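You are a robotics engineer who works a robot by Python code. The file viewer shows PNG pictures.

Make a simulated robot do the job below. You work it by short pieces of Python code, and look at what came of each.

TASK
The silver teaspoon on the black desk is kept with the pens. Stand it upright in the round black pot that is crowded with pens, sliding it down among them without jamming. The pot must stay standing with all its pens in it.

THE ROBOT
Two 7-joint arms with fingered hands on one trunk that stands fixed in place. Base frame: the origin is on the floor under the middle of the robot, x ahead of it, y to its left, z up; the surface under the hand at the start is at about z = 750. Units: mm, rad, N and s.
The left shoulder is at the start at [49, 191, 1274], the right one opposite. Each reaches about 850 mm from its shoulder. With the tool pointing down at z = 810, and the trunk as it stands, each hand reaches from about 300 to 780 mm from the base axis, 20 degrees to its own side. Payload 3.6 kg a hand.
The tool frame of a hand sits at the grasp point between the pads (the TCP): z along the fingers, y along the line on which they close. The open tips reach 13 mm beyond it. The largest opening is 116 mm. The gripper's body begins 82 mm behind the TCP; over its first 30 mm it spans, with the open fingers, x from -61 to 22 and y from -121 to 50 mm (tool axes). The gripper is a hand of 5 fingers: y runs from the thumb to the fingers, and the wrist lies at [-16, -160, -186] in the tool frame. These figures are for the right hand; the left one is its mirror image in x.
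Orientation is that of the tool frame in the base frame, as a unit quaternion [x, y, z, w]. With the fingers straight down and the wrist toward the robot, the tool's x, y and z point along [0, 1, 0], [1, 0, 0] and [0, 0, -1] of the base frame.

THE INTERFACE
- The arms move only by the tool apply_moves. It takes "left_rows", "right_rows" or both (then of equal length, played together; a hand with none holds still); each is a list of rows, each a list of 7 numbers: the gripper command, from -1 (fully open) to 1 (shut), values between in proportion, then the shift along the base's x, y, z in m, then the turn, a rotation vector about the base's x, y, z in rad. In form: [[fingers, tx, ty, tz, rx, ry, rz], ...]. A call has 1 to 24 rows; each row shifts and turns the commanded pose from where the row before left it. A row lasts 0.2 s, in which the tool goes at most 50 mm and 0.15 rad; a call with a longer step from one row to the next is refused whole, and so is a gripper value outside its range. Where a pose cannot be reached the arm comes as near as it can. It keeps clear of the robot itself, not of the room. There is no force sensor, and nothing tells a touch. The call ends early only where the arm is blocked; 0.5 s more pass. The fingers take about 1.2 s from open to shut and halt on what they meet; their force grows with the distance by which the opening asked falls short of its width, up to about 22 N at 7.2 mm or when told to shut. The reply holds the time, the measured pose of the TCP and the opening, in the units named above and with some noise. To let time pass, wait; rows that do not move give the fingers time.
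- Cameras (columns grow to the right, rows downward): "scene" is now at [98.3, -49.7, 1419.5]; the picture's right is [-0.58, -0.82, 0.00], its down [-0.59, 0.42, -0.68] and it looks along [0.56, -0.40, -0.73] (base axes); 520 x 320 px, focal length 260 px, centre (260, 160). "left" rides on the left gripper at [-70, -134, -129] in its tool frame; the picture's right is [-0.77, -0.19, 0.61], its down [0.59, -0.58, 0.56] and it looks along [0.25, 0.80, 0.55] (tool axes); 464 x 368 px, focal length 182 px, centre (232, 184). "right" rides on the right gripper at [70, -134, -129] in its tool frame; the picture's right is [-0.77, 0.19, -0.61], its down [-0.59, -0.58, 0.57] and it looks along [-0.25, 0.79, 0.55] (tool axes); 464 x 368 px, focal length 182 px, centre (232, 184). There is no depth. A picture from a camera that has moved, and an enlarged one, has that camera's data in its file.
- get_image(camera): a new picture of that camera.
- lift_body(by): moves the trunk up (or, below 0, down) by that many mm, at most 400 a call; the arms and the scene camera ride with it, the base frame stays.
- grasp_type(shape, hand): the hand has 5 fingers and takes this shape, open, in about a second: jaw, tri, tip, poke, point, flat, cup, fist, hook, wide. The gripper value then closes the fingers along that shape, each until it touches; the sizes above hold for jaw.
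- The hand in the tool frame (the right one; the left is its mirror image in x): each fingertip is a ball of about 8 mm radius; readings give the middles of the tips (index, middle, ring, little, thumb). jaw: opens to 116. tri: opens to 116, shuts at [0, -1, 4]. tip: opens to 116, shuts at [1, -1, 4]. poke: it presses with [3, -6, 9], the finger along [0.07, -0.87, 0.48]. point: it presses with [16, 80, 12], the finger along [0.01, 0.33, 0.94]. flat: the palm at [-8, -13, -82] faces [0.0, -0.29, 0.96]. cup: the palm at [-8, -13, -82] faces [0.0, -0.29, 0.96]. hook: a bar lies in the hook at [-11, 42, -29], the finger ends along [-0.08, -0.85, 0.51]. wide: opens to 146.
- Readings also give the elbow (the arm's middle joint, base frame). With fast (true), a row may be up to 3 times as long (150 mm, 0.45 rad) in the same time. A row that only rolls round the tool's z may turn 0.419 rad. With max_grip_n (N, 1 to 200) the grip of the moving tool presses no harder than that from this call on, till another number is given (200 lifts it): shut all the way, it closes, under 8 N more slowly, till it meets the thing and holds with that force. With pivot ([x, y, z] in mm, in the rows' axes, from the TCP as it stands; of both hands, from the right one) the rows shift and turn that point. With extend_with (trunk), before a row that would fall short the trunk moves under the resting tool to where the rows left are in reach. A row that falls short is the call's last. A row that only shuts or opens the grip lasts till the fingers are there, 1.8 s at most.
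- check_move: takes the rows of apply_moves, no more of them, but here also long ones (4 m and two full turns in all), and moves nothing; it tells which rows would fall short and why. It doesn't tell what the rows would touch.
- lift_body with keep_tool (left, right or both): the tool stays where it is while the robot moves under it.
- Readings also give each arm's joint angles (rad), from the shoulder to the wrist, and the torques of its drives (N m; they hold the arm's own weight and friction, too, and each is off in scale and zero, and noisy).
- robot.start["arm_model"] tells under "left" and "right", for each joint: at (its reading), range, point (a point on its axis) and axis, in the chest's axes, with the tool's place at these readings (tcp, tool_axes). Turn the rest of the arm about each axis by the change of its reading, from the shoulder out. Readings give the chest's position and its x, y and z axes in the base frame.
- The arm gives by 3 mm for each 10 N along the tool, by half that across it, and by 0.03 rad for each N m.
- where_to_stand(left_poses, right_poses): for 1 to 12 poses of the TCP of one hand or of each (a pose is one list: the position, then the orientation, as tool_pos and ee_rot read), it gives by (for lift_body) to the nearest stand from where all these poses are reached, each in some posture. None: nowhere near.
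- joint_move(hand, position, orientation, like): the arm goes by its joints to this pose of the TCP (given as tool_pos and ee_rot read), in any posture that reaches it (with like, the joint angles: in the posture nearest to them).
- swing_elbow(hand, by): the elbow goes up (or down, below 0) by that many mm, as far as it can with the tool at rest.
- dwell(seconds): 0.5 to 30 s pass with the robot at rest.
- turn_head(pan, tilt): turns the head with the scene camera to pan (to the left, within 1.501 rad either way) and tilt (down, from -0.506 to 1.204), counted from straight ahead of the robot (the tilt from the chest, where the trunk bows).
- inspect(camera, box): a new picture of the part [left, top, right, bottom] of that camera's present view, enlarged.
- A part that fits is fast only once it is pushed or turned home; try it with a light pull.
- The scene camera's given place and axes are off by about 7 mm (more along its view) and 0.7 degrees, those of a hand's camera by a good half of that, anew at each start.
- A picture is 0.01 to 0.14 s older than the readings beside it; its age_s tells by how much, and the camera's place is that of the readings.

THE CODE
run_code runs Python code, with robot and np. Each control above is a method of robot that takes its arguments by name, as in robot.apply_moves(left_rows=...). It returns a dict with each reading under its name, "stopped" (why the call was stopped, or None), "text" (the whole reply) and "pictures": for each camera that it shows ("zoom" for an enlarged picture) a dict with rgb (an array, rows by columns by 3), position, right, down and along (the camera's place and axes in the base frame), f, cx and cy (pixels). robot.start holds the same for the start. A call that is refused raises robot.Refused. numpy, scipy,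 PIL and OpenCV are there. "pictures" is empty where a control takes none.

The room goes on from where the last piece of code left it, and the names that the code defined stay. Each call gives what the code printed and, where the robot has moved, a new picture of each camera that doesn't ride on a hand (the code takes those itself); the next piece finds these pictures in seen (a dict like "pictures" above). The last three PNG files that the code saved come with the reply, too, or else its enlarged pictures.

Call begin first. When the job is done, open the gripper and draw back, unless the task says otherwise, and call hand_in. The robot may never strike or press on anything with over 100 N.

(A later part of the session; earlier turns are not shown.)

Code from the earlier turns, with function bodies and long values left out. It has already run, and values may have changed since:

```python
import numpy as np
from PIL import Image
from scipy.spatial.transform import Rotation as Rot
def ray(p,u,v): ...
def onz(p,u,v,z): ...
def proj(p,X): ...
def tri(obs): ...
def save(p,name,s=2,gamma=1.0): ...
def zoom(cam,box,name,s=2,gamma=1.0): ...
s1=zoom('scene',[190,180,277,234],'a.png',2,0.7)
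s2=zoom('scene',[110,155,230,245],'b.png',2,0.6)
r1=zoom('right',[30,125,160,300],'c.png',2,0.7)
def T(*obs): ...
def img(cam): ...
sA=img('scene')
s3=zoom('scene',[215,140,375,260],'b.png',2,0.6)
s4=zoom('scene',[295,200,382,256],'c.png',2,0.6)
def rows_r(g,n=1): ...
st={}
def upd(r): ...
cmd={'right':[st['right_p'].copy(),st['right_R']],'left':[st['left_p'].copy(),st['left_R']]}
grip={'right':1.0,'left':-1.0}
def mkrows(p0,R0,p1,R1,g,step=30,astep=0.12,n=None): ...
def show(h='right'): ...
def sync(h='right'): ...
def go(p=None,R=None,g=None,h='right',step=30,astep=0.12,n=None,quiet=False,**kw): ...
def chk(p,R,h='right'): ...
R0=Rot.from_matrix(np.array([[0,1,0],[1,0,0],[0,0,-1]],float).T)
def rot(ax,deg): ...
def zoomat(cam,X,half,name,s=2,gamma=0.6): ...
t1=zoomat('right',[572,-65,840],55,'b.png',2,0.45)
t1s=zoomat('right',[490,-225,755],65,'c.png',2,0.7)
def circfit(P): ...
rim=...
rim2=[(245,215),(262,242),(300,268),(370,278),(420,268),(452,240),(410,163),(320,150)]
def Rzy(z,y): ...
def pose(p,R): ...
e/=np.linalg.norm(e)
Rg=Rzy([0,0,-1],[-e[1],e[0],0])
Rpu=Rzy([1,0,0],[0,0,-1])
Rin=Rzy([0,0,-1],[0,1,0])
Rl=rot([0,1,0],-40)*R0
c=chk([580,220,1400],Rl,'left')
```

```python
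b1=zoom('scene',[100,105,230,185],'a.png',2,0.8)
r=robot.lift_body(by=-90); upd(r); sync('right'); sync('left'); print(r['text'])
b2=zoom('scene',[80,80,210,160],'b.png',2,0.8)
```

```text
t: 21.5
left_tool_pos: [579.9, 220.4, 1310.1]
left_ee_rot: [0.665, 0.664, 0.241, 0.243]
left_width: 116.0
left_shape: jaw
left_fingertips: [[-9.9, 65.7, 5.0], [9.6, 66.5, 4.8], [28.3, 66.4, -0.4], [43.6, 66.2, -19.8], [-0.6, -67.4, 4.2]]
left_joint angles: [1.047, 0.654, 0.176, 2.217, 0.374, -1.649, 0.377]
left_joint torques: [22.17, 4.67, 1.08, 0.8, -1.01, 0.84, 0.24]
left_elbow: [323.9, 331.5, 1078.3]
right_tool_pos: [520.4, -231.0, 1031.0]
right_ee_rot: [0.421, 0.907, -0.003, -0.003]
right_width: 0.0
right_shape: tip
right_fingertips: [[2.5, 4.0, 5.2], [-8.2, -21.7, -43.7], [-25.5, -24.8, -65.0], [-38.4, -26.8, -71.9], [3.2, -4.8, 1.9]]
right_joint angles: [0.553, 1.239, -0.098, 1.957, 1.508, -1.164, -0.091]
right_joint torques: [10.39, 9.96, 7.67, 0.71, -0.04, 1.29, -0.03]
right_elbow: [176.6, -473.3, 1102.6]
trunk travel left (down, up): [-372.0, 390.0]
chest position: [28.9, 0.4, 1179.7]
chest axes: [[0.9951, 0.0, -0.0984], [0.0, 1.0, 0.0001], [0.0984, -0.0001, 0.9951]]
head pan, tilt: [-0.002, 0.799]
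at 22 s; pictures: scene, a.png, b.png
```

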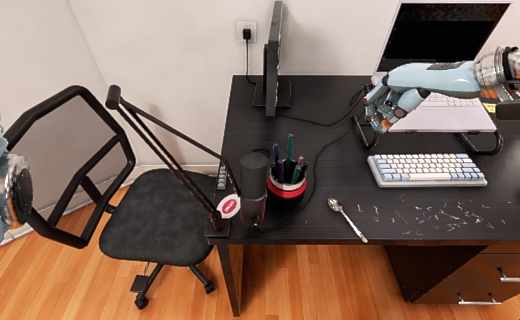

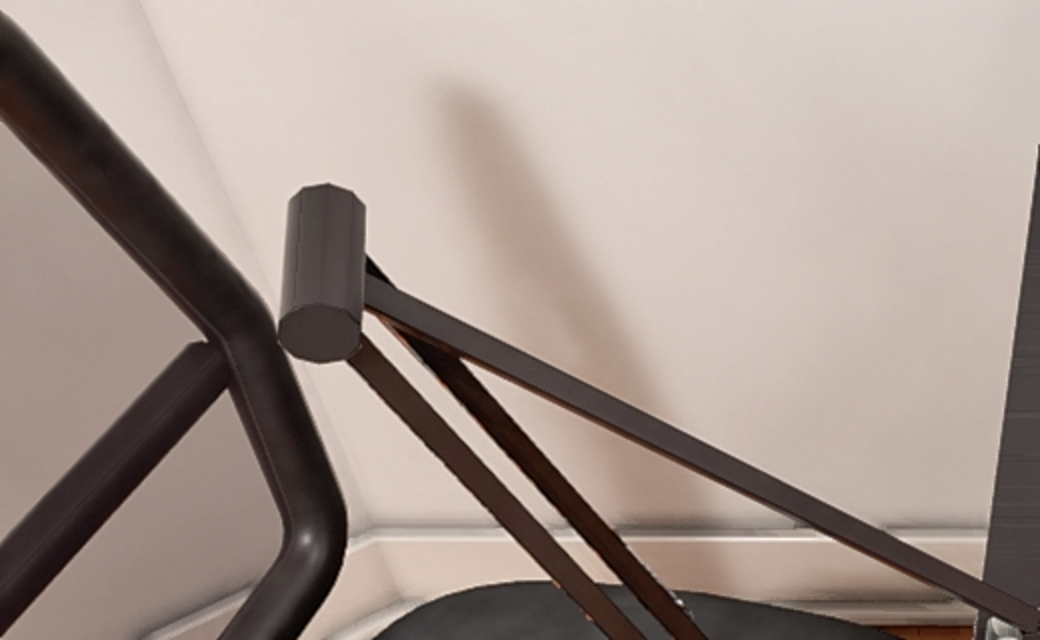

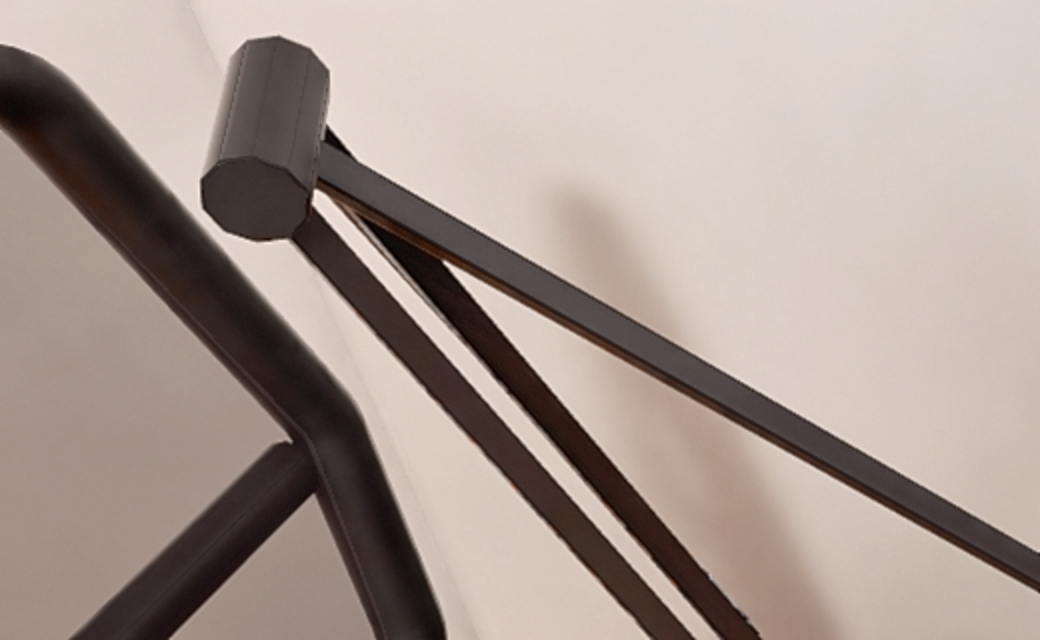

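```python
Xb,e_=T((b1,320,333),(b2,256,198)); print(Xb,e_)
r=robot.grasp_type(shape='tri',hand='right'); upd(r); grip['right']=0.3
go(g=0.3)
go(cmd['left'][0]+[0,30,70],h='left')
if Xb[2]<1150:
    r=robot.lift_body(by=-90); upd(r); sync('right'); sync('left'); print(r['text'])
```

```text
[ 415.6  187.5 1142.5] [array([ 1.6, -0.9]), array([-2.1,  0.9])]
right pos [520.9, -230.3, 1029.5] err [ 0.5  0.7 -1.5] rerr [-0.001  0.003  0.   ] w 40.3 q [0.553, 1.237, -0.099, 1.957, 1.508, -1.162, -0.091] elbow [176.6, -473.3, 1102.6] stopped None
left pos [582.4, 251.0, 1378.3] err [ 2.5  0.6 -1.8] rerr [0.004 0.004 0.   ] w 116.0 q [1.232, 0.747, 0.23, 2.039, 0.483, -1.691, 0.309] elbow [336.6, 339.9, 1141.7] stopped None
t: 27.3
left_tool_pos: [581.5, 251.5, 1290.1]
left_ee_rot: [0.664, 0.665, 0.242, 0.242]
left_width: 116.0
left_shape: jaw
left_fingertips: [[-9.9, 65.7, 5.0], [9.6, 66.5, 4.8], [28.3, 66.4, -0.4], [43.6, 66.2, -19.8], [-0.6, -67.4, 4.2]]
left_joint angles: [1.283, 0.883, 0.218, 2.112, 0.581, -1.716, 0.422]
left_joint torques: [21.09, 4.89, 1.32, -0.73, -1.09, 0.82, 0.23]
left_elbow: [345.4, 374.0, 1061.0]
right_tool_pos: [520.0, -229.6, 940.3]
right_ee_rot: [0.421, 0.907, -0.003, -0.003]
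right_width: 41.3
right_shape: tri
right_fingertips: [[8.3, 27.6, 4.3], [-9.9, 27.5, 4.5], [-25.6, -27.1, -50.9], [-36.7, -29.1, -60.3], [0.3, -29.1, 4.8]]
right_joint angles: [0.506, 1.302, 0.005, 2.042, 1.534, -1.134, -0.056]
right_joint torques: [9.45, 10.48, 7.62, 0.46, -0.07, 1.34, 0.03]
right_elbow: [176.8, -481.5, 1023.5]
trunk travel left (down, up): [-282.0, 480.0]
chest position: [53.3, 0.6, 1089.7]
chest axes: [[0.9841, 0.0, -0.1775], [0.0, 1.0, 0.0], [0.1775, 0.0, 0.9841]]
head pan, tilt: [-0.002, 0.799]
at 27 s; pictures: scene
```

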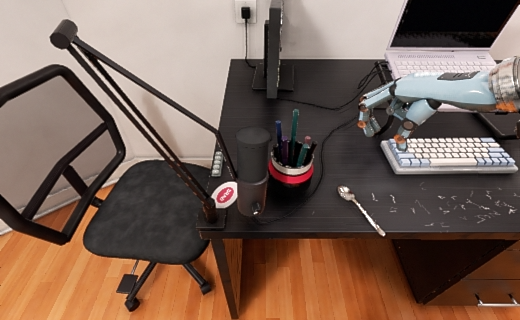

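```python
r=robot.turn_head(pan=-0.4,tilt=0.85)
chk([481,-235,762],Rg)
go([481,-235,900],Rg)
go([481,-235,810],Rg)
h0=img('right'); save(h0,'a.png',2,0.7)
h1=zoomat('right',[490,-230,765],85,'b.png',2,0.7)
s5=zoomat('scene',[490,-230,770],70,'c.png',2,0.7)
print(st['r']['right_fingertips'])
```

```text
every row is in reach
right fingertips at the last pose, as now bent (base frame): [[460.0, -214.0, 757.0], [477.0, -205.0, 757.0], [517.0, -247.0, 813.0], [528.0, -243.0, 822.0], [496.0, -260.0, 757.0]]
right pos [481.7, -234.9, 899.0] err [ 0.7  0.1 -1. ] rerr [0.009 0.006 0.   ] w 41.3 q [1.021, 1.058, -0.457, 1.286, 2.082, -1.922, -1.525] elbow [296.3, -416.6, 1020.3] stopped None
right pos [478.4, -236.0, 808.7] err [-2.6 -1.  -1.3] rerr [ 0.008  0.008 -0.002] w 41.3 q [0.923, 1.028, -0.576, 1.241, 2.028, -1.791, -1.703] elbow [285.5, -416.7, 991.9] stopped None
[[8.3, 27.6, 4.3], [-9.9, 27.5, 4.5], [-25.6, -27.1, -50.9], [-36.7, -29.1, -60.3], [0.3, -29.1, 4.8]]
at 32 s; pictures: scene, a.png, b.png, c.png
```

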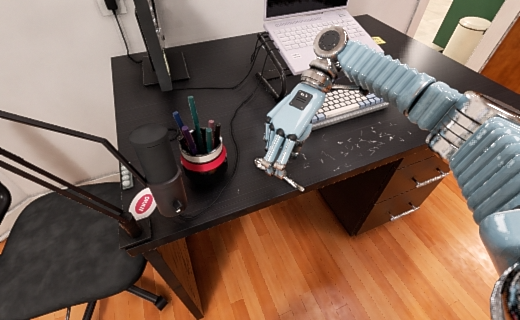

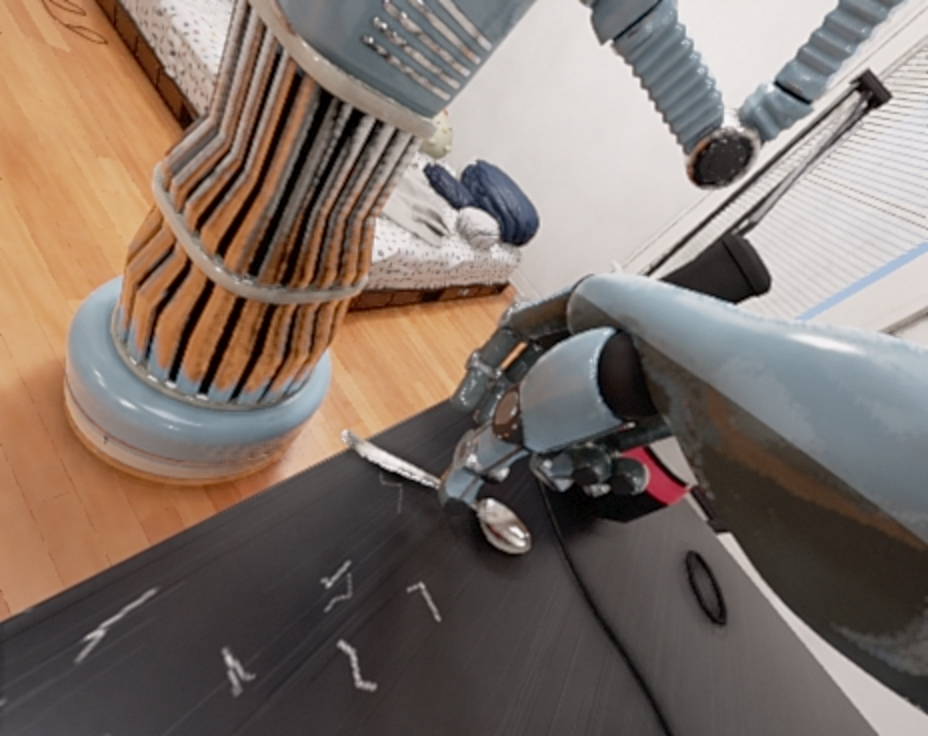

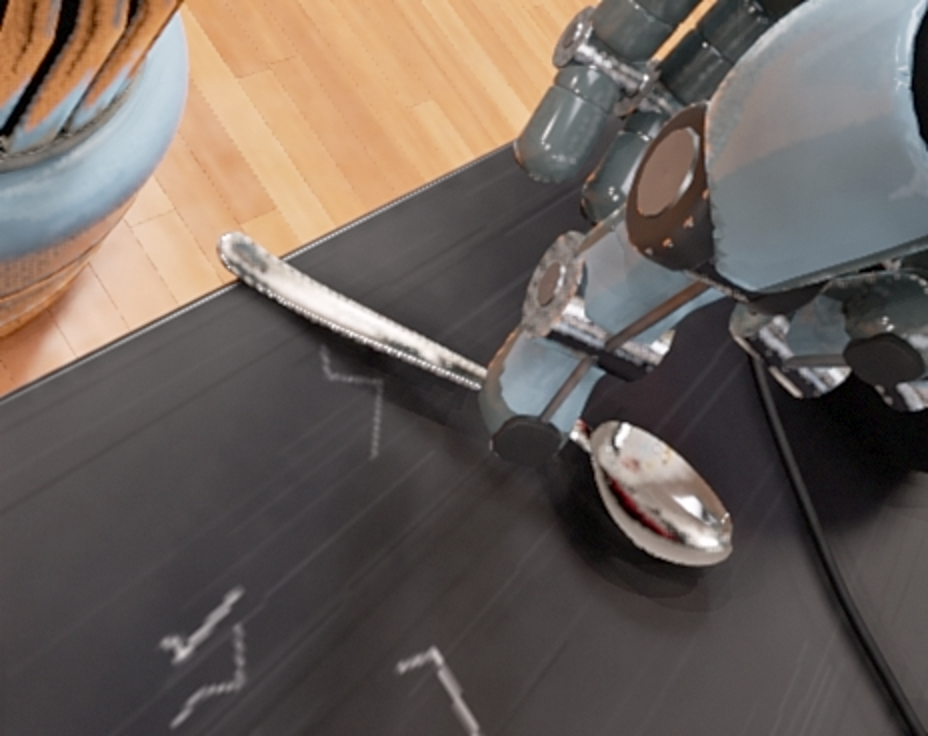

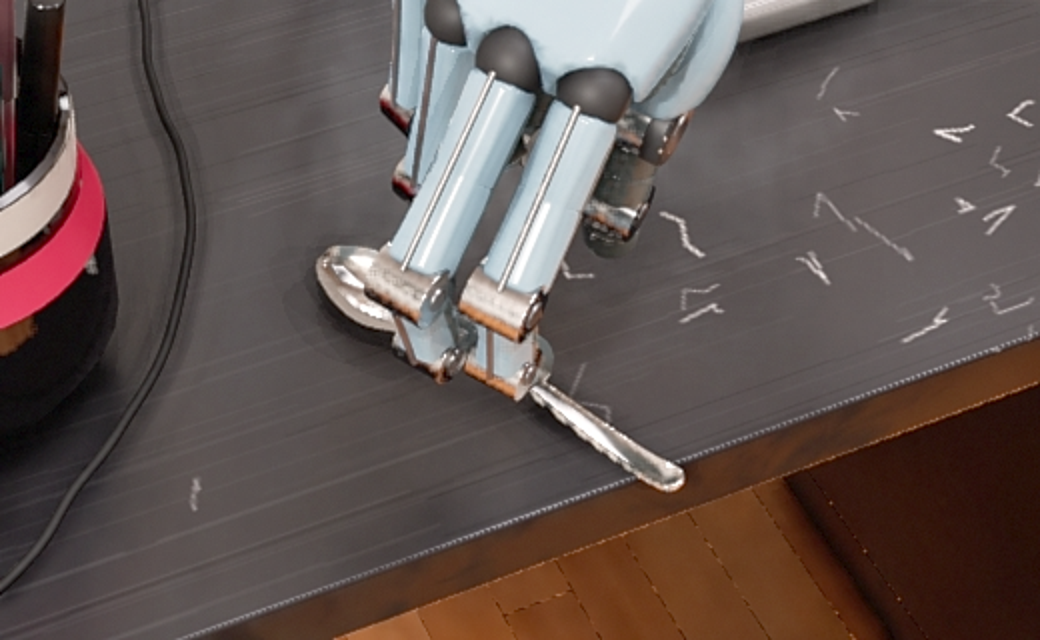

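```python
from scipy.optimize import least_squares
for p in (r1,t1,t1s,h1): p['cam']='right'
for p in (s1,s2,s3,s4,s5): p['cam']='scene'
OBS={
'end':[(r1,471,711),(t1s,456,695),(h1,223,238),(s1,722,479),(s4,697,584),(s5,680,485)],
'tip':[(r1,517,437),(t1s,512,116),(h1,728,552),(s1,236,256),(s4,336,120),(s5,320,255)],
'neck':[(r1,505,515),(t1s,498,297),(h1,592,442),(s1,394,313),(s4,447,254)],
'D':[(r1,593,557),(t1s,655,333),(h1,434,654),(s1,557,221),(s4,637,252)],
'E':[(t1s,670,352),(h1,400,668),(s1,588,215),(s4,671,263),(r1,602,568),(s5,592,275)],
'F':[(r1,282,484),(t1s,112,266),(s1,116,632),(s4,86,394),(s5,194,510)],
'G':[(t1s,513,524),(h1,329,377),(s4,635,447),(r1,506,636)],
'H':[(t1s,556,451),(h1,374,456),(s4,624,378),(s1,589,340),(r1,535,603),(s5,586,364)],
'I':[(t1s,762,427),(r1,654,607),(s1,722,163),(s4,827,283),(s5,702,254)],
'green':[(t1,727,186),(r1,477,70),(s2,373,92),(s3,477,87)],
'blue':[(t1,436,160),(r1,372,58),(s2,299,198),(s3,405,132)],
'purple':[(t1,57,673),(r1,246,106),(s2,372,296),(s3,427,217)],
'pink':[(t1,730,432),(r1,466,196),(s2,511,194),(s3,527,192)],
'black1':[(t1,647,658),(r1,434,220),(s2,554,215),(s3,552,221)],
'black2':[(t1,241,355),(r1,285,130),(s2,345,331),(s3,393,229)],
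'teal':[(t1s,69,192),(r1,336,198),(s2,508,273),(s3,510,245)]}
CAL={'right':np.zeros(6),'scene':np.zeros(6),'left':np.zeros(6)}
def corr(p,c=None):
    c=CAL[p['cam']] if c is None else c
    M=np.c_[p['right'],p['down'],p['along']]
    M2=M@Rot.from_rotvec(c[:3]).as_matrix()
    q=dict(p); q['right'],q['down'],q['along']=M2[:,0],M2[:,1],M2[:,2]; q['position']=np.array(p['position'])+M@c[3:]
    return q
def bundle():
    names=list(OBS)
    x0=np.r_[CAL['right'],CAL['scene'],np.concatenate([T(*OBS[n])[0] for n in names])]
    def res(x):
        out=[]; cc={'right':x[:6],'scene':x[6:12]}; cache={}
        for i,n in enumerate(names):
            X=x[12+3*i:15+3*i]
            for p,u,v in OBS[n]:
                if id(p) not in cache: cache[id(p)]=corr(p,cc[p['cam']])
                q=cache[id(p)]
                dist=(X-q['position'])@q['along']
                out+=list((proj(q,X)-[u/2,v/2])*dist/q['f']/0.7)
        out+=list(x[:3]/0.005)+list(x[3:6]/3)+list(x[6:9]/0.009)+list(x[9:12]/6)
        return np.array(out)
    s=least_squares(res,x0,loss='soft_l1')
    CAL['right']=s.x[:6];CAL['scene']=s.x[6:12]
    print(CAL,'rms',np.sqrt(np.mean(s.fun**2)))
    return {n:s.x[12+3*i:15+3*i] for i,n in enumerate(names)}
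P=bundle()
for n in P: print(n,np.round(P[n],1))
for z in (845,850,855): print(z,circfit([onz(corr(t1),u/2,v/2,z) for u,v in rim]),circfit([onz(corr(r1),u/2,v/2,z) for u,v in rim2]))
```

```text
{'right': array([ 0.007, -0.001,  0.004, -4.571,  0.285,  3.988]), 'scene': array([ 0.013,  0.001, -0.006,  1.63 ,  3.359, -0.662]), 'left': array([0., 0., 0., 0., 0., 0.])} rms 0.5730852834610254
end [ 432.7 -257.8  752.5]
tip [ 556.4 -190.6  758.6]
neck [ 514.7 -212.8  762.3]
D [ 523.1 -266.3  749.6]
E [ 520.3 -273.9  749.6]
F [ 482.5 -119.1  749.3]
G [ 468.5 -252.   749.3]
H [ 487.3 -253.9  749.9]
I [ 514.2 -312.2  750.3]
green [612.3 -76.1 932.1]
blue [595.8 -39.6 915.7]
purple [524.1 -46.6 934.1]
pink [ 585.6 -103.8  882.2]
black1 [ 551.  -110.7  900.2]
black2 [560.4 -33.6 882.5]
teal [522.4 -86.5 916.7]
845 (array([564.504, -71.785]), np.float64(40.71823107879938)) (array([570.569, -66.656]), np.float64(41.32775550896676))
850 (array([564.595, -71.721]), np.float64(40.12017005957863)) (array([567.246, -68.67 ]), np.float64(40.800252292907096))
855 (array([564.687, -71.657]), np.float64(39.52210904035899)) (array([563.924, -70.684]), np.float64(40.27274907685553))
at 32 s; pictures: none, as the robot has not moved
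```

```python
from PIL import ImageDraw
def tips(h='right'):
    return st[h+'_p']+st[h+'_R'].apply(np.array(st['r'][h+'_fingertips'],float))
def draw(p,name,pts=(),balls=(),lines=(),s=2,gamma=0.7):
    q=corr(p); a=(255*(p['rgb']/255.)**gamma).astype(np.uint8)
    im=Image.fromarray(a); im=im.resize((im.width*s,im.height*s),Image.BICUBIC); d=ImageDraw.Draw(im)
    for X in pts:
        u,v=proj(q,X)*s; d.line([u-6,v,u+6,v],fill=(255,255,0)); d.line([u,v-6,u,v+6],fill=(255,255,0))
    for X in balls:
        u,v=proj(q,X)*s; rr=8*q['f']/((X-q['position'])@q['along'])*s; d.ellipse([u-rr,v-rr,u+rr,v+rr],outline=(0,255,0))
    for L in lines:
        d.line([tuple(proj(q,X)*s) for X in L],fill=(0,255,255))
    im.save(name)
def zat(cam,X,half):
    p=zoomat(cam,X,half,'/tmp/_z.bmp'); p['cam']=cam; return p
def TC(*obs): return T(*[(corr(p),u,v) for p,u,v in obs])
def onplane(p,u,v,X0,n):
    o,d=ray(corr(p),u/2,v/2); return o+d*((np.array(X0)-o)@n)/(d@n)
e=P['tip']-P['end']; e[2]=0; L=np.linalg.norm(e); e/=L; nrm=np.array([-e[1],e[0],0]); print(e,L)
for uv in [(223,238),(245,258),(280,283),(320,305),(360,323),(400,340),(440,358),(482,377),(578,432),(592,442),(728,552)]:
    X=onplane(h1,*uv,P['end'],nrm); print(uv,round((X-P['end'])@e,1),round(X[2],1))
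tp=tips()
draw(h1,'a.png',pts=[P['end'],P['tip'],P['neck']],balls=tp[[0,1,4]])
draw(s5,'b.png',pts=[P['end'],P['tip'],P['neck']],balls=tp[[0,1,4]])
```

```text
[0.879 0.477 0.   ] 140.79421718149402
(223, 238) -0.6 753.5
(245, 258) 5.8 751.9
(280, 283) 15.2 751.1
(320, 305) 25.0 752.2
(360, 323) 34.3 754.4
(400, 340) 43.5 756.9
(440, 358) 53.0 759.1
(482, 377) 63.1 761.5
(578, 432) 89.2 763.7
(592, 442) 93.6 763.4
(728, 552) 142.7 756.8
at 32 s; pictures: a.png, b.png
```

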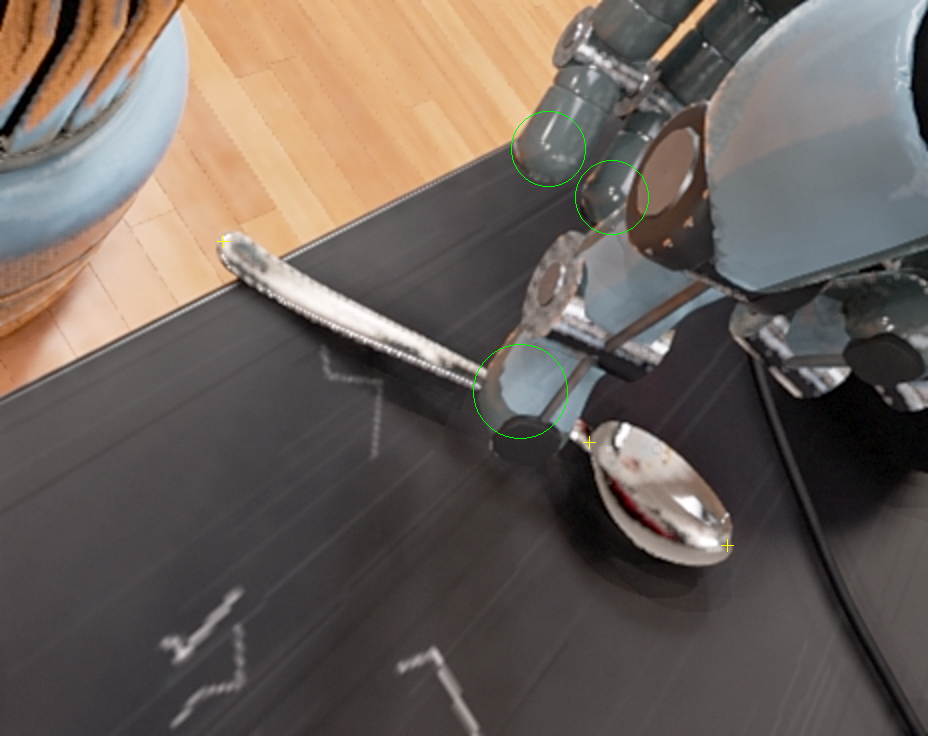

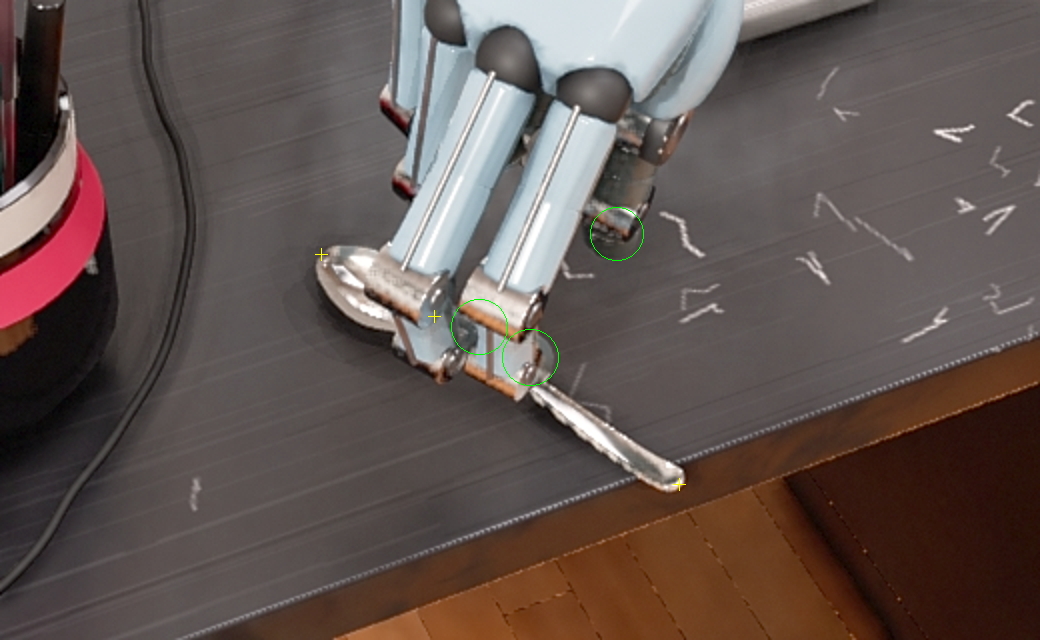

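```python
Rg=Rzy([0,0,-1],nrm)
G=P['end']+e*66; G[2]=764.5
go([G[0],G[1],790],Rg,g=0.5,step=15)
go(G,step=8)
r=robot.dwell(seconds=0.5); upd(r); show()
tp=tips(); print(tp)
h2=zat('right',G,60); s6=zat('scene',G,50)
draw(h2,'a.png',pts=[P['end'],P['tip'],P['neck']],balls=tp[[0,1,4]])
draw(s6,'b.png',pts=[P['end'],P['tip'],P['neck']],balls=tp[[0,1,4]])
```

```text
right pos [491.2, -228.0, 787.4] err [ 0.5 -1.7 -2.6] rerr [0.007 0.006 0.002] w 27.7 q [0.946, 0.967, -0.602, 1.157, 1.984, -1.782, -1.747] elbow [298.2, -401.1, 984.8] stopped None
right pos [492.1, -227.2, 763.0] err [ 1.4 -0.9 -1.5] rerr [0.007 0.006 0.004] w 28.3 q [0.935, 0.927, -0.616, 1.098, 1.95, -1.766, -1.801] elbow [299.5, -395.2, 972.6] stopped None
right pos [492.3, -227.1, 763.0] err [ 1.6 -0.8 -1.5] rerr [0.007 0.006 0.002] w 28.3 q [0.935, 0.929, -0.616, 1.1, 1.95, -1.766, -1.801] elbow [299.5, -395.2, 972.6] stopped None
[[ 473.711 -212.03   759.711]
 [ 490.41  -202.344  758.578]
 [ 528.276 -239.196  813.41 ]
 [ 539.397 -235.952  821.967]
 [ 503.857 -247.062  758.197]]
at 35 s; pictures: scene, a.png, b.png
```

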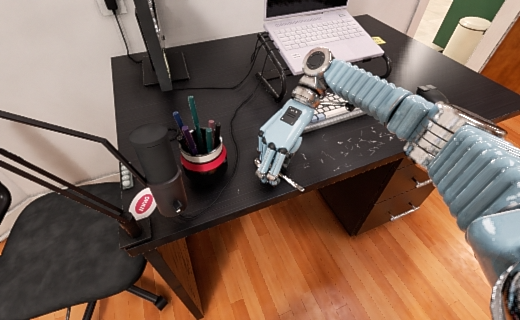

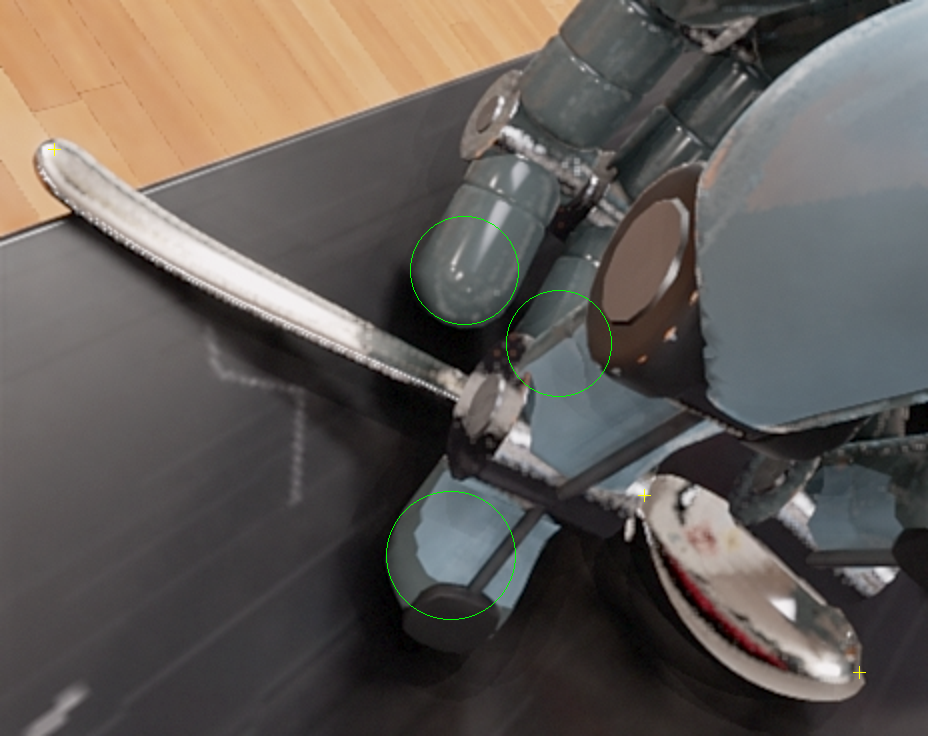

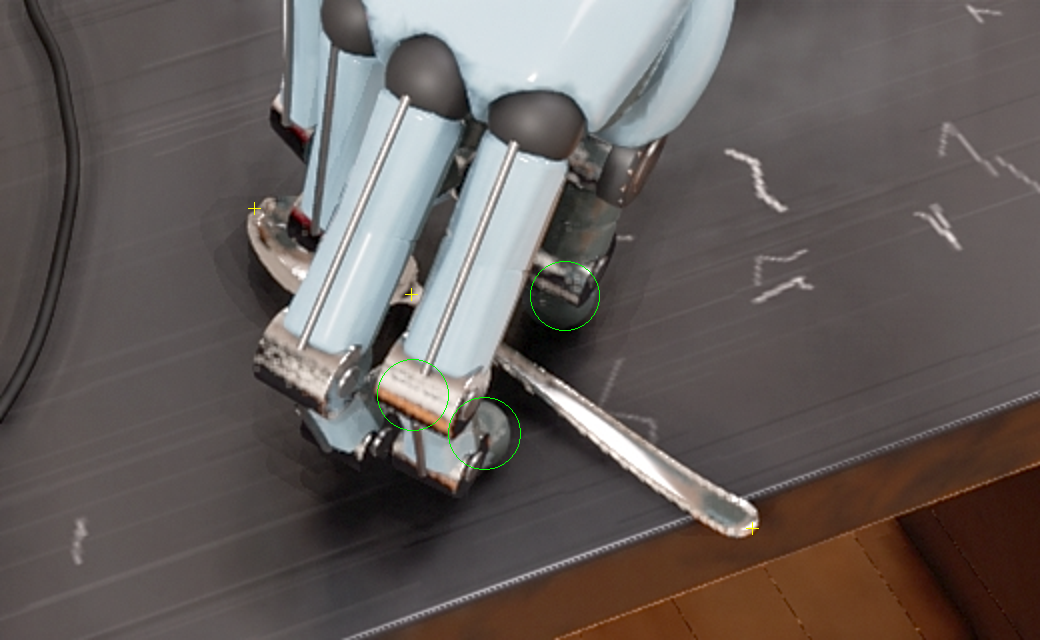

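```python
go(cmd['right'][0]+[0,0,1.2])
go(g=1.0,max_grip_n=6)
r=robot.dwell(seconds=0.7); upd(r); show(); print(r['right_fingertips'])
tp=tips()
h2=zat('right',G,60); s6=zat('scene',G,50)
draw(h2,'a.png',pts=[P['end'],P['tip'],P['neck']],balls=tp[[0,1,4]])
draw(s6,'b.png',pts=[P['end'],P['tip'],P['neck']],balls=tp[[0,1,4]])
```

```text
right pos [492.7, -227.7, 763.8] err [ 2.  -1.4 -1.9] rerr [ 0.005  0.003 -0.   ] w 28.1 q [0.934, 0.93, -0.614, 1.107, 1.951, -1.765, -1.796] elbow [298.3, -392.7, 972.5] stopped None
right pos [493.0, -227.7, 763.9] err [ 2.3 -1.4 -1.8] rerr [ 0.007  0.004 -0.   ] w 4.2 q [0.934, 0.93, -0.616, 1.105, 1.95, -1.765, -1.796] elbow [298.3, -392.7, 972.5] stopped None
right pos [493.0, -227.6, 764.0] err [ 2.3 -1.3 -1.7] rerr [ 0.007  0.004 -0.   ] w 4.1 q [0.934, 0.93, -0.616, 1.105, 1.95, -1.765, -1.796] elbow [298.3, -392.7, 972.5] stopped None
[[9.4, 6.1, 4.6], [-9.4, 6.0, 3.3], [-24.6, -26.1, -63.9], [-38.4, -27.4, -70.9], [1.2, -12.8, 3.4]]
at 38 s; pictures: scene, a.png, b.png
```

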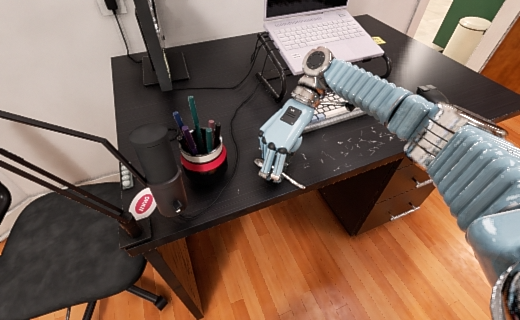

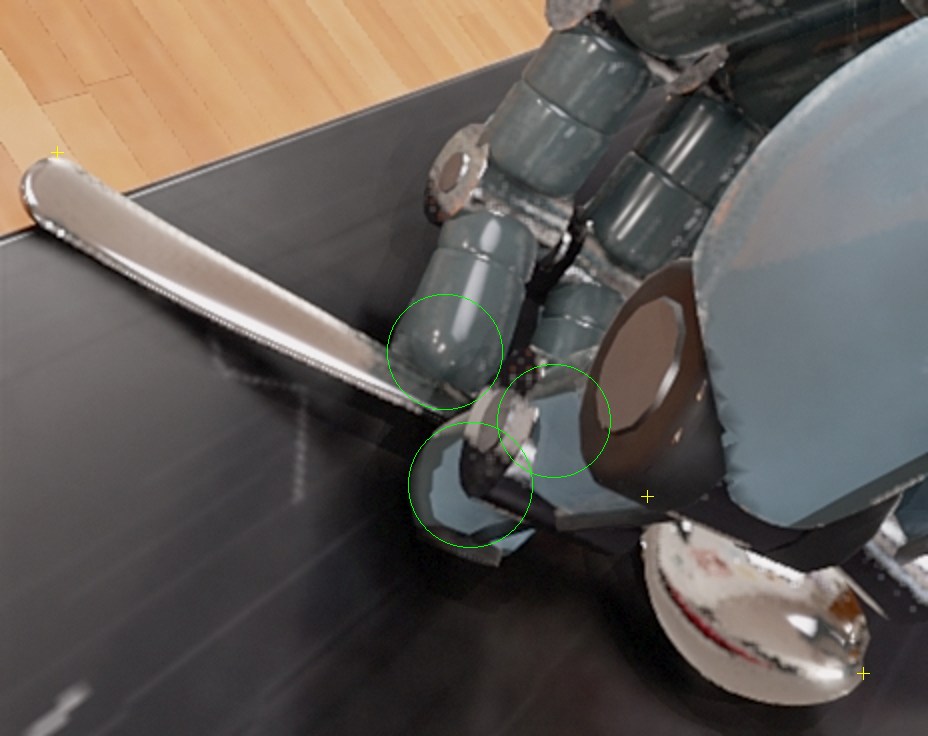

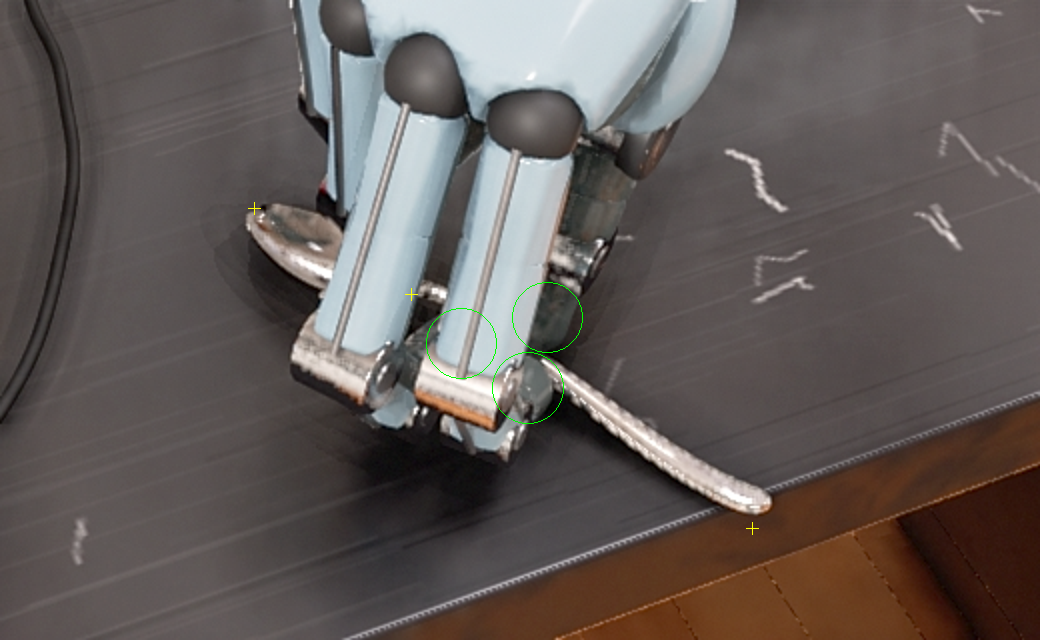

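```python
print([onz(corr(s4),u/2,549/2,749.7) for u in (50,500,1000)])
print([onz(corr(h1),u/2,v/2,749.7) for u,v in [(5,402),(300,250),(500,153)]])
go(cmd['right'][0]+[0,0,5],step=3)
go([491,-245,cmd['right'][0][2]],Rin,step=5,astep=0.06)
print(st['r']['right_fingertips'])
h2=zat('right',st['right_p'],70); s6=zat('scene',st['right_p'],60)
draw(h2,'a.png'); draw(s6,'b.png')
```

```text
[array([ 441.689, -106.407,  749.7  ]), array([ 442.121, -213.748,  749.7  ]), array([ 442.601, -333.209,  749.7  ])]
[array([ 441.625, -308.633,  749.7  ]), array([ 441.168, -240.138,  749.7  ]), array([ 442.244, -161.575,  749.7  ])]
right pos [492.7, -226.1, 768.3] err [ 2.   0.2 -2.4] rerr [ 0.007  0.004 -0.   ] w 4.1 q [0.935, 0.937, -0.609, 1.119, 1.955, -1.768, -1.784] elbow [298.0, -395.2, 976.1] stopped None
right pos [492.7, -244.7, 769.1] err [ 1.7  0.3 -1.6] rerr [ 0.008  0.004 -0.004] w 4.1 q [0.653, 1.124, -0.457, 1.419, 2.032, -1.368, -1.431] elbow [226.2, -449.7, 974.8] stopped None
[[9.4, 6.1, 4.6], [-9.4, 6.0, 3.3], [-26.2, -25.2, -64.1], [-38.4, -27.4, -70.9], [1.2, -12.8, 3.4]]
at 41 s; pictures: scene, a.png, b.png
```

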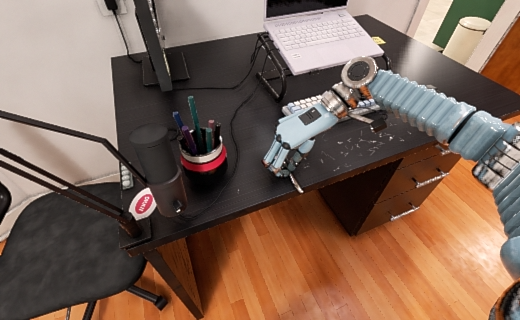

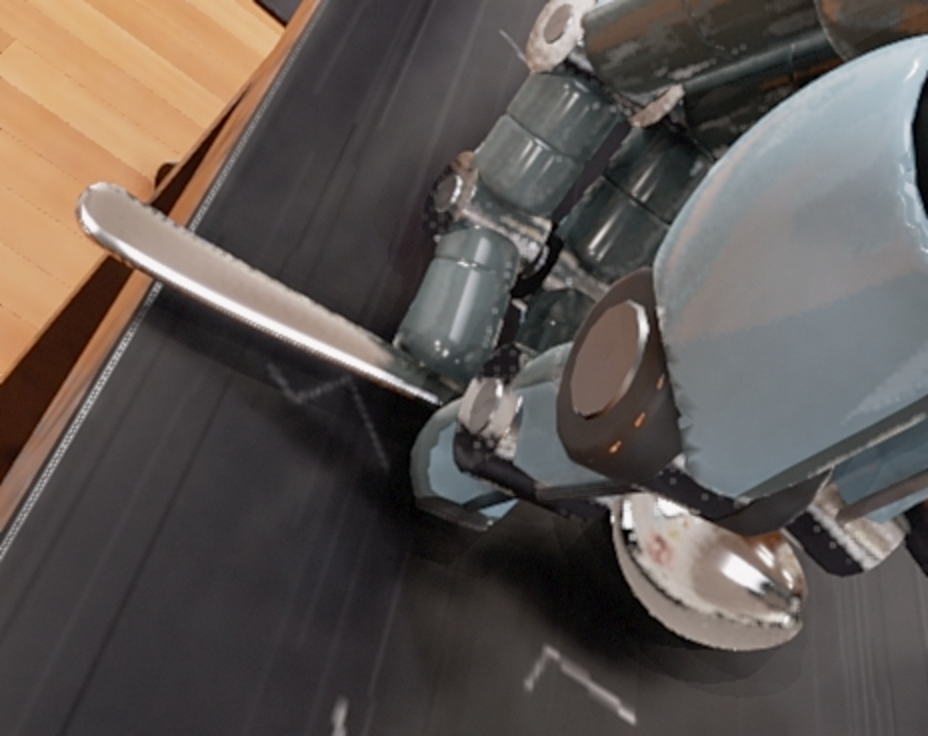

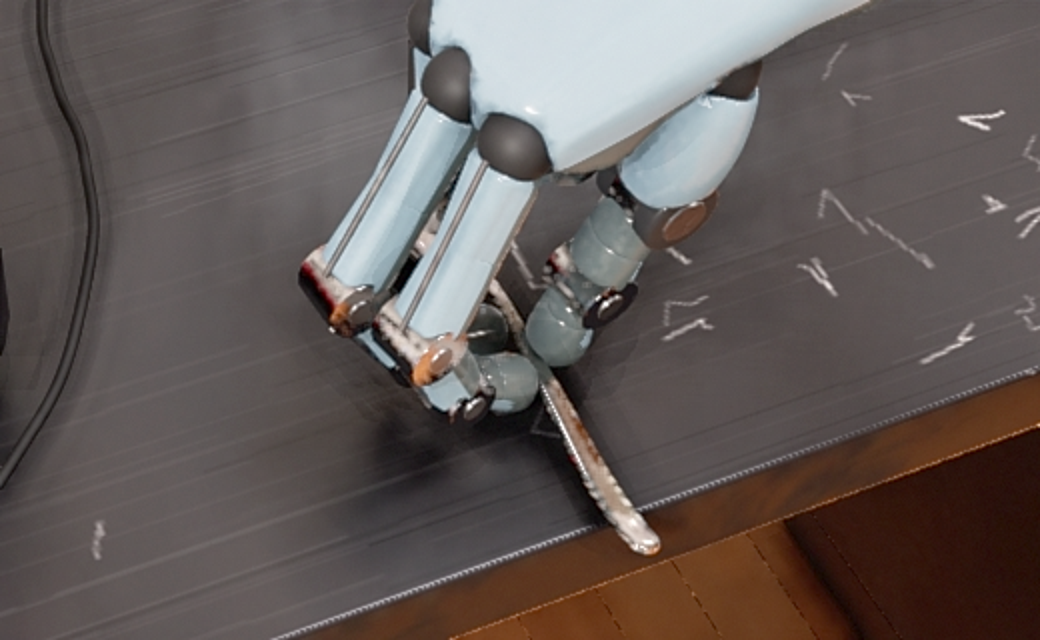

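```python
z=cmd['right'][0][2]
go([473,-245,z],step=5)
go([473,-245,765.2],step=2)
r=robot.dwell(seconds=0.5); upd(r); show()
go(g=0.8,n=2)
go(g=0.5,n=2)
r=robot.dwell(seconds=0.7); upd(r); show()
go([473,-245,815],step=10)
h3=zat('right',[476,-247,755],85); s7=zat('scene',[476,-247,765],60)
draw(h3,'a.png'); draw(s7,'b.png')
```

```text
right pos [474.0, -245.9, 767.8] err [ 1.  -0.9 -2.9] rerr [ 0.006  0.002 -0.004] w 4.1 q [0.586, 1.161, -0.428, 1.499, 2.046, -1.34, -1.419] elbow [204.3, -456.7, 977.8] stopped None
right pos [474.4, -244.9, 764.6] err [ 1.4  0.1 -0.6] rerr [ 0.008  0.004 -0.004] w 4.1 q [0.583, 1.152, -0.431, 1.496, 2.04, -1.337, -1.426] elbow [206.3, -459.7, 975.7] stopped None
right pos [474.3, -245.0, 764.7] err [ 1.3  0.  -0.5] rerr [ 0.008  0.004 -0.004] w 4.1 q [0.581, 1.152, -0.431, 1.496, 2.04, -1.337, -1.424] elbow [206.3, -459.7, 975.7] stopped None
right pos [474.3, -245.0, 764.8] err [ 1.3  0.  -0.4] rerr [ 0.008  0.004 -0.004] w 10.7 q [0.581, 1.154, -0.431, 1.496, 2.04, -1.337, -1.424] elbow [206.3, -459.7, 975.7] stopped None
right pos [474.3, -245.0, 764.8] err [ 1.3  0.  -0.4] rerr [ 0.008  0.004 -0.004] w 28.8 q [0.581, 1.154, -0.431, 1.496, 2.04, -1.337, -1.424] elbow [206.3, -459.7, 975.7] stopped None
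right pos [474.3, -245.0, 764.8] err [ 1.3  0.  -0.4] rerr [ 0.008  0.004 -0.004] w 28.8 q [0.581, 1.154, -0.431, 1.496, 2.04, -1.337, -1.424] elbow [206.3, -459.7, 975.7] stopped None
right pos [473.1, -245.1, 813.0] err [ 0.1 -0.1 -2. ] rerr [ 0.006  0.004 -0.004] w 28.8 q [0.621, 1.239, -0.405, 1.569, 2.108, -1.36, -1.344] elbow [203.4, -468.1, 1001.4] stopped None
at 48 s; pictures: scene, a.png, b.png
```

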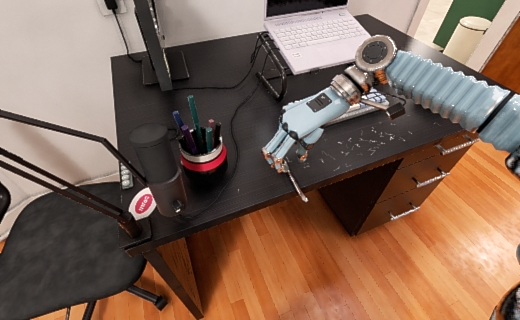

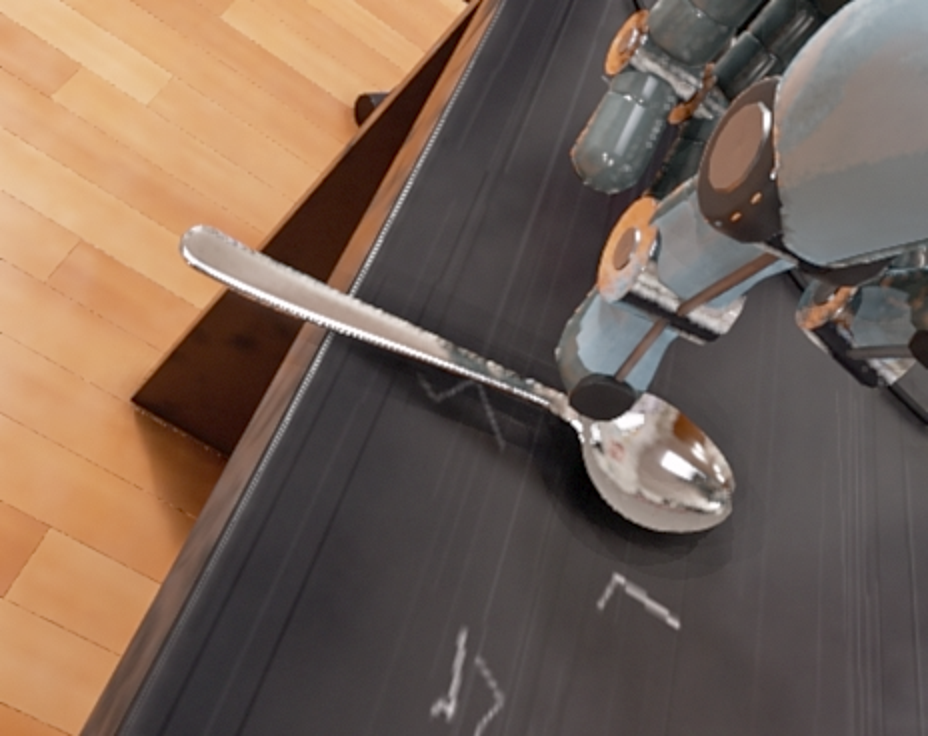

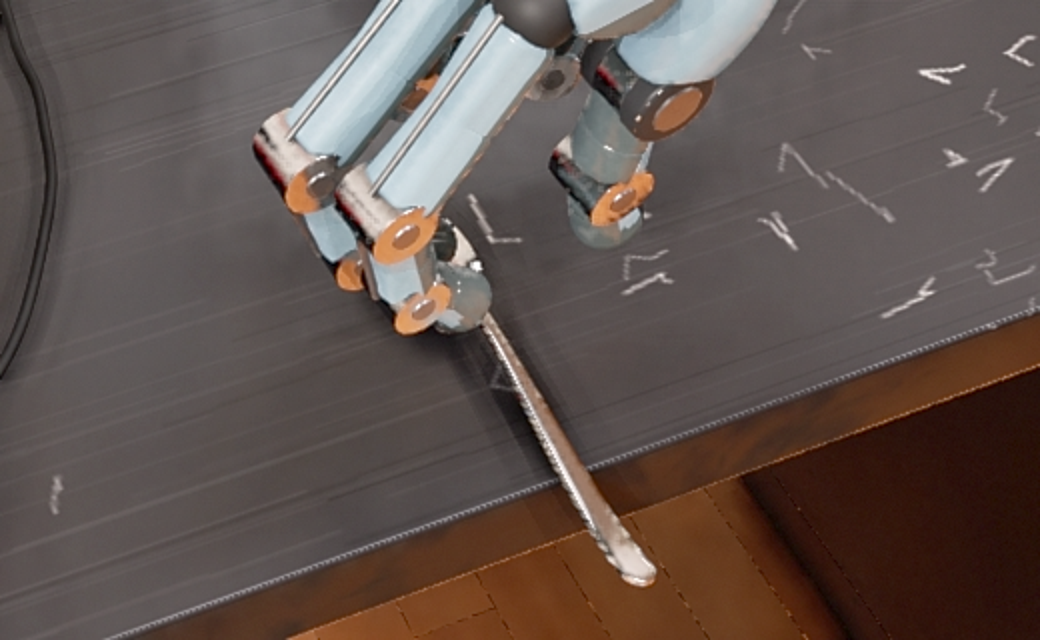

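```python
go([450,-330,900],step=20)
r=robot.dwell(seconds=1.5); upd(r)
h4=zat('right',[476,-247,755],50); s7=zat('scene',[476,-247,755],48)
draw(h4,'a.png'); draw(s7,'b.png')
```

```text
right pos [450.3, -333.0, 896.8] err [ 0.3 -3.  -3.2] rerr [ 0.008  0.002 -0.004] w 28.8 q [0.562, 1.431, -0.232, 1.454, 2.285, -1.585, -1.431] elbow [179.3, -487.9, 1053.4] stopped None
at 51 s; pictures: scene, a.png, b.png
```

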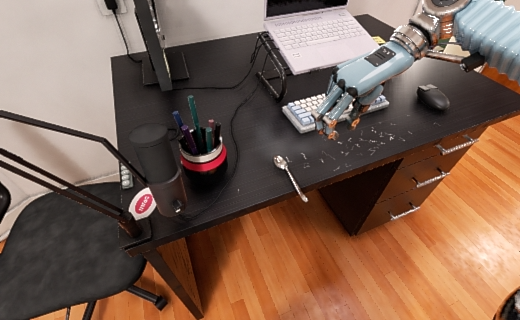

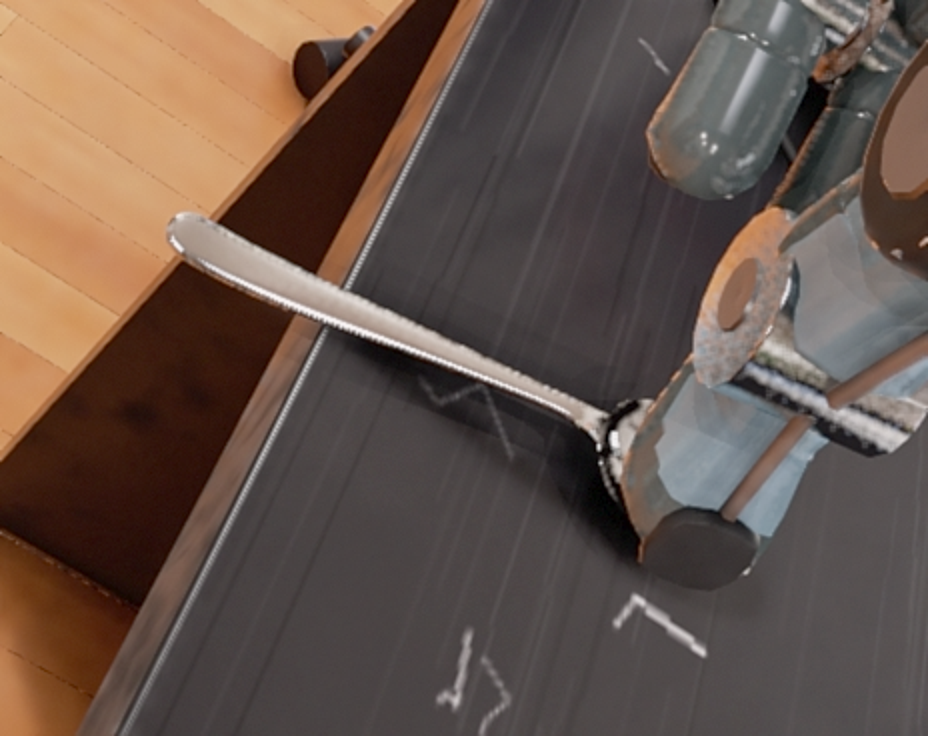

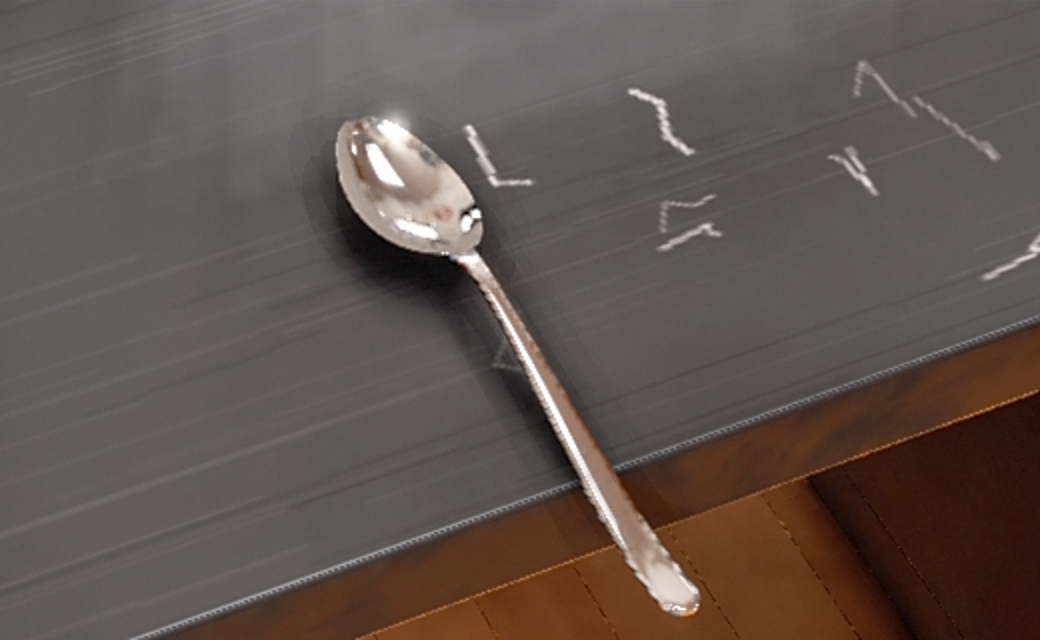

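```python
E=TC((h3,183,239),(h4,169,226),(s7,686,612)); N=TC((h3,583,426),(h4,602,428),(s7,467,254)); Tp=TC((h3,733,510),(s7,358,118))
print(E,N,Tp)
o_h3=[(583,440),(590,470),(615,503),(650,526),(690,533),(722,522),(734,495),(722,458),(695,420),(660,397)]
o_s7=[(336,150),(343,185),(368,222),(400,246),(440,255),(482,230),(475,197),(448,162),(410,132),(375,117),(348,122)]
def outline(x):
    c=x[:3]; R=Rot.from_euler('ZYX',x[3:6]); t=np.linspace(0,2*np.pi,400)
    return c+R.apply(np.c_[x[6]*np.cos(t),x[7]*np.sin(t)*(1-x[8]*np.cos(t)),0*t])
def projs(q,X):
    X=X-q['position']; z=X@q['along']; return np.c_[q['cx']+q['f']*(X@q['right'])/z,q['cy']+q['f']*(X@q['down'])/z]*2
def fitbowl(obs,x0):
    qs=[(corr(p),np.array(o)) for p,o in obs]
    def res(x):
        X=outline(x); out=[]
        for q,o in qs:
            U=projs(q,X); out+=list(np.min(np.linalg.norm(U[None]-o[:,None],axis=2),axis=1))
        return np.array(out)
    s=least_squares(res,x0,diff_step=None,x_scale=[1,1,1,.05,.05,.05,1,1,.1]); return s
s=fitbowl([(h3,o_h3),(s7,o_s7)],[524,-246,760,0,0.05,0.3,23,13,0.1]); print(s.x,np.degrees(s.x[3:6]),np.abs(s.fun).mean())
```

```text
(array([ 405.1, -250.3,  748. ]), [array([ 0.6, -0.6]), array([2. , 1.1]), array([1.6, 1.8])]) (array([ 499.1, -245.9,  761.1]), [array([-0.5, -2.7]), array([-0.7,  2.7]), array([-0.3, -1.3])]) (array([ 547. , -242.2,  758.2]), [array([-0.3,  0. ]), array([-0.1, -0.3])])
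[ 523.152 -242.598  759.619    0.04     0.001    0.199   22.662   14.51
    0.129] [ 2.304  0.045 11.379] 0.6315163607760845
at 51 s; pictures: none, as the robot has not moved
```

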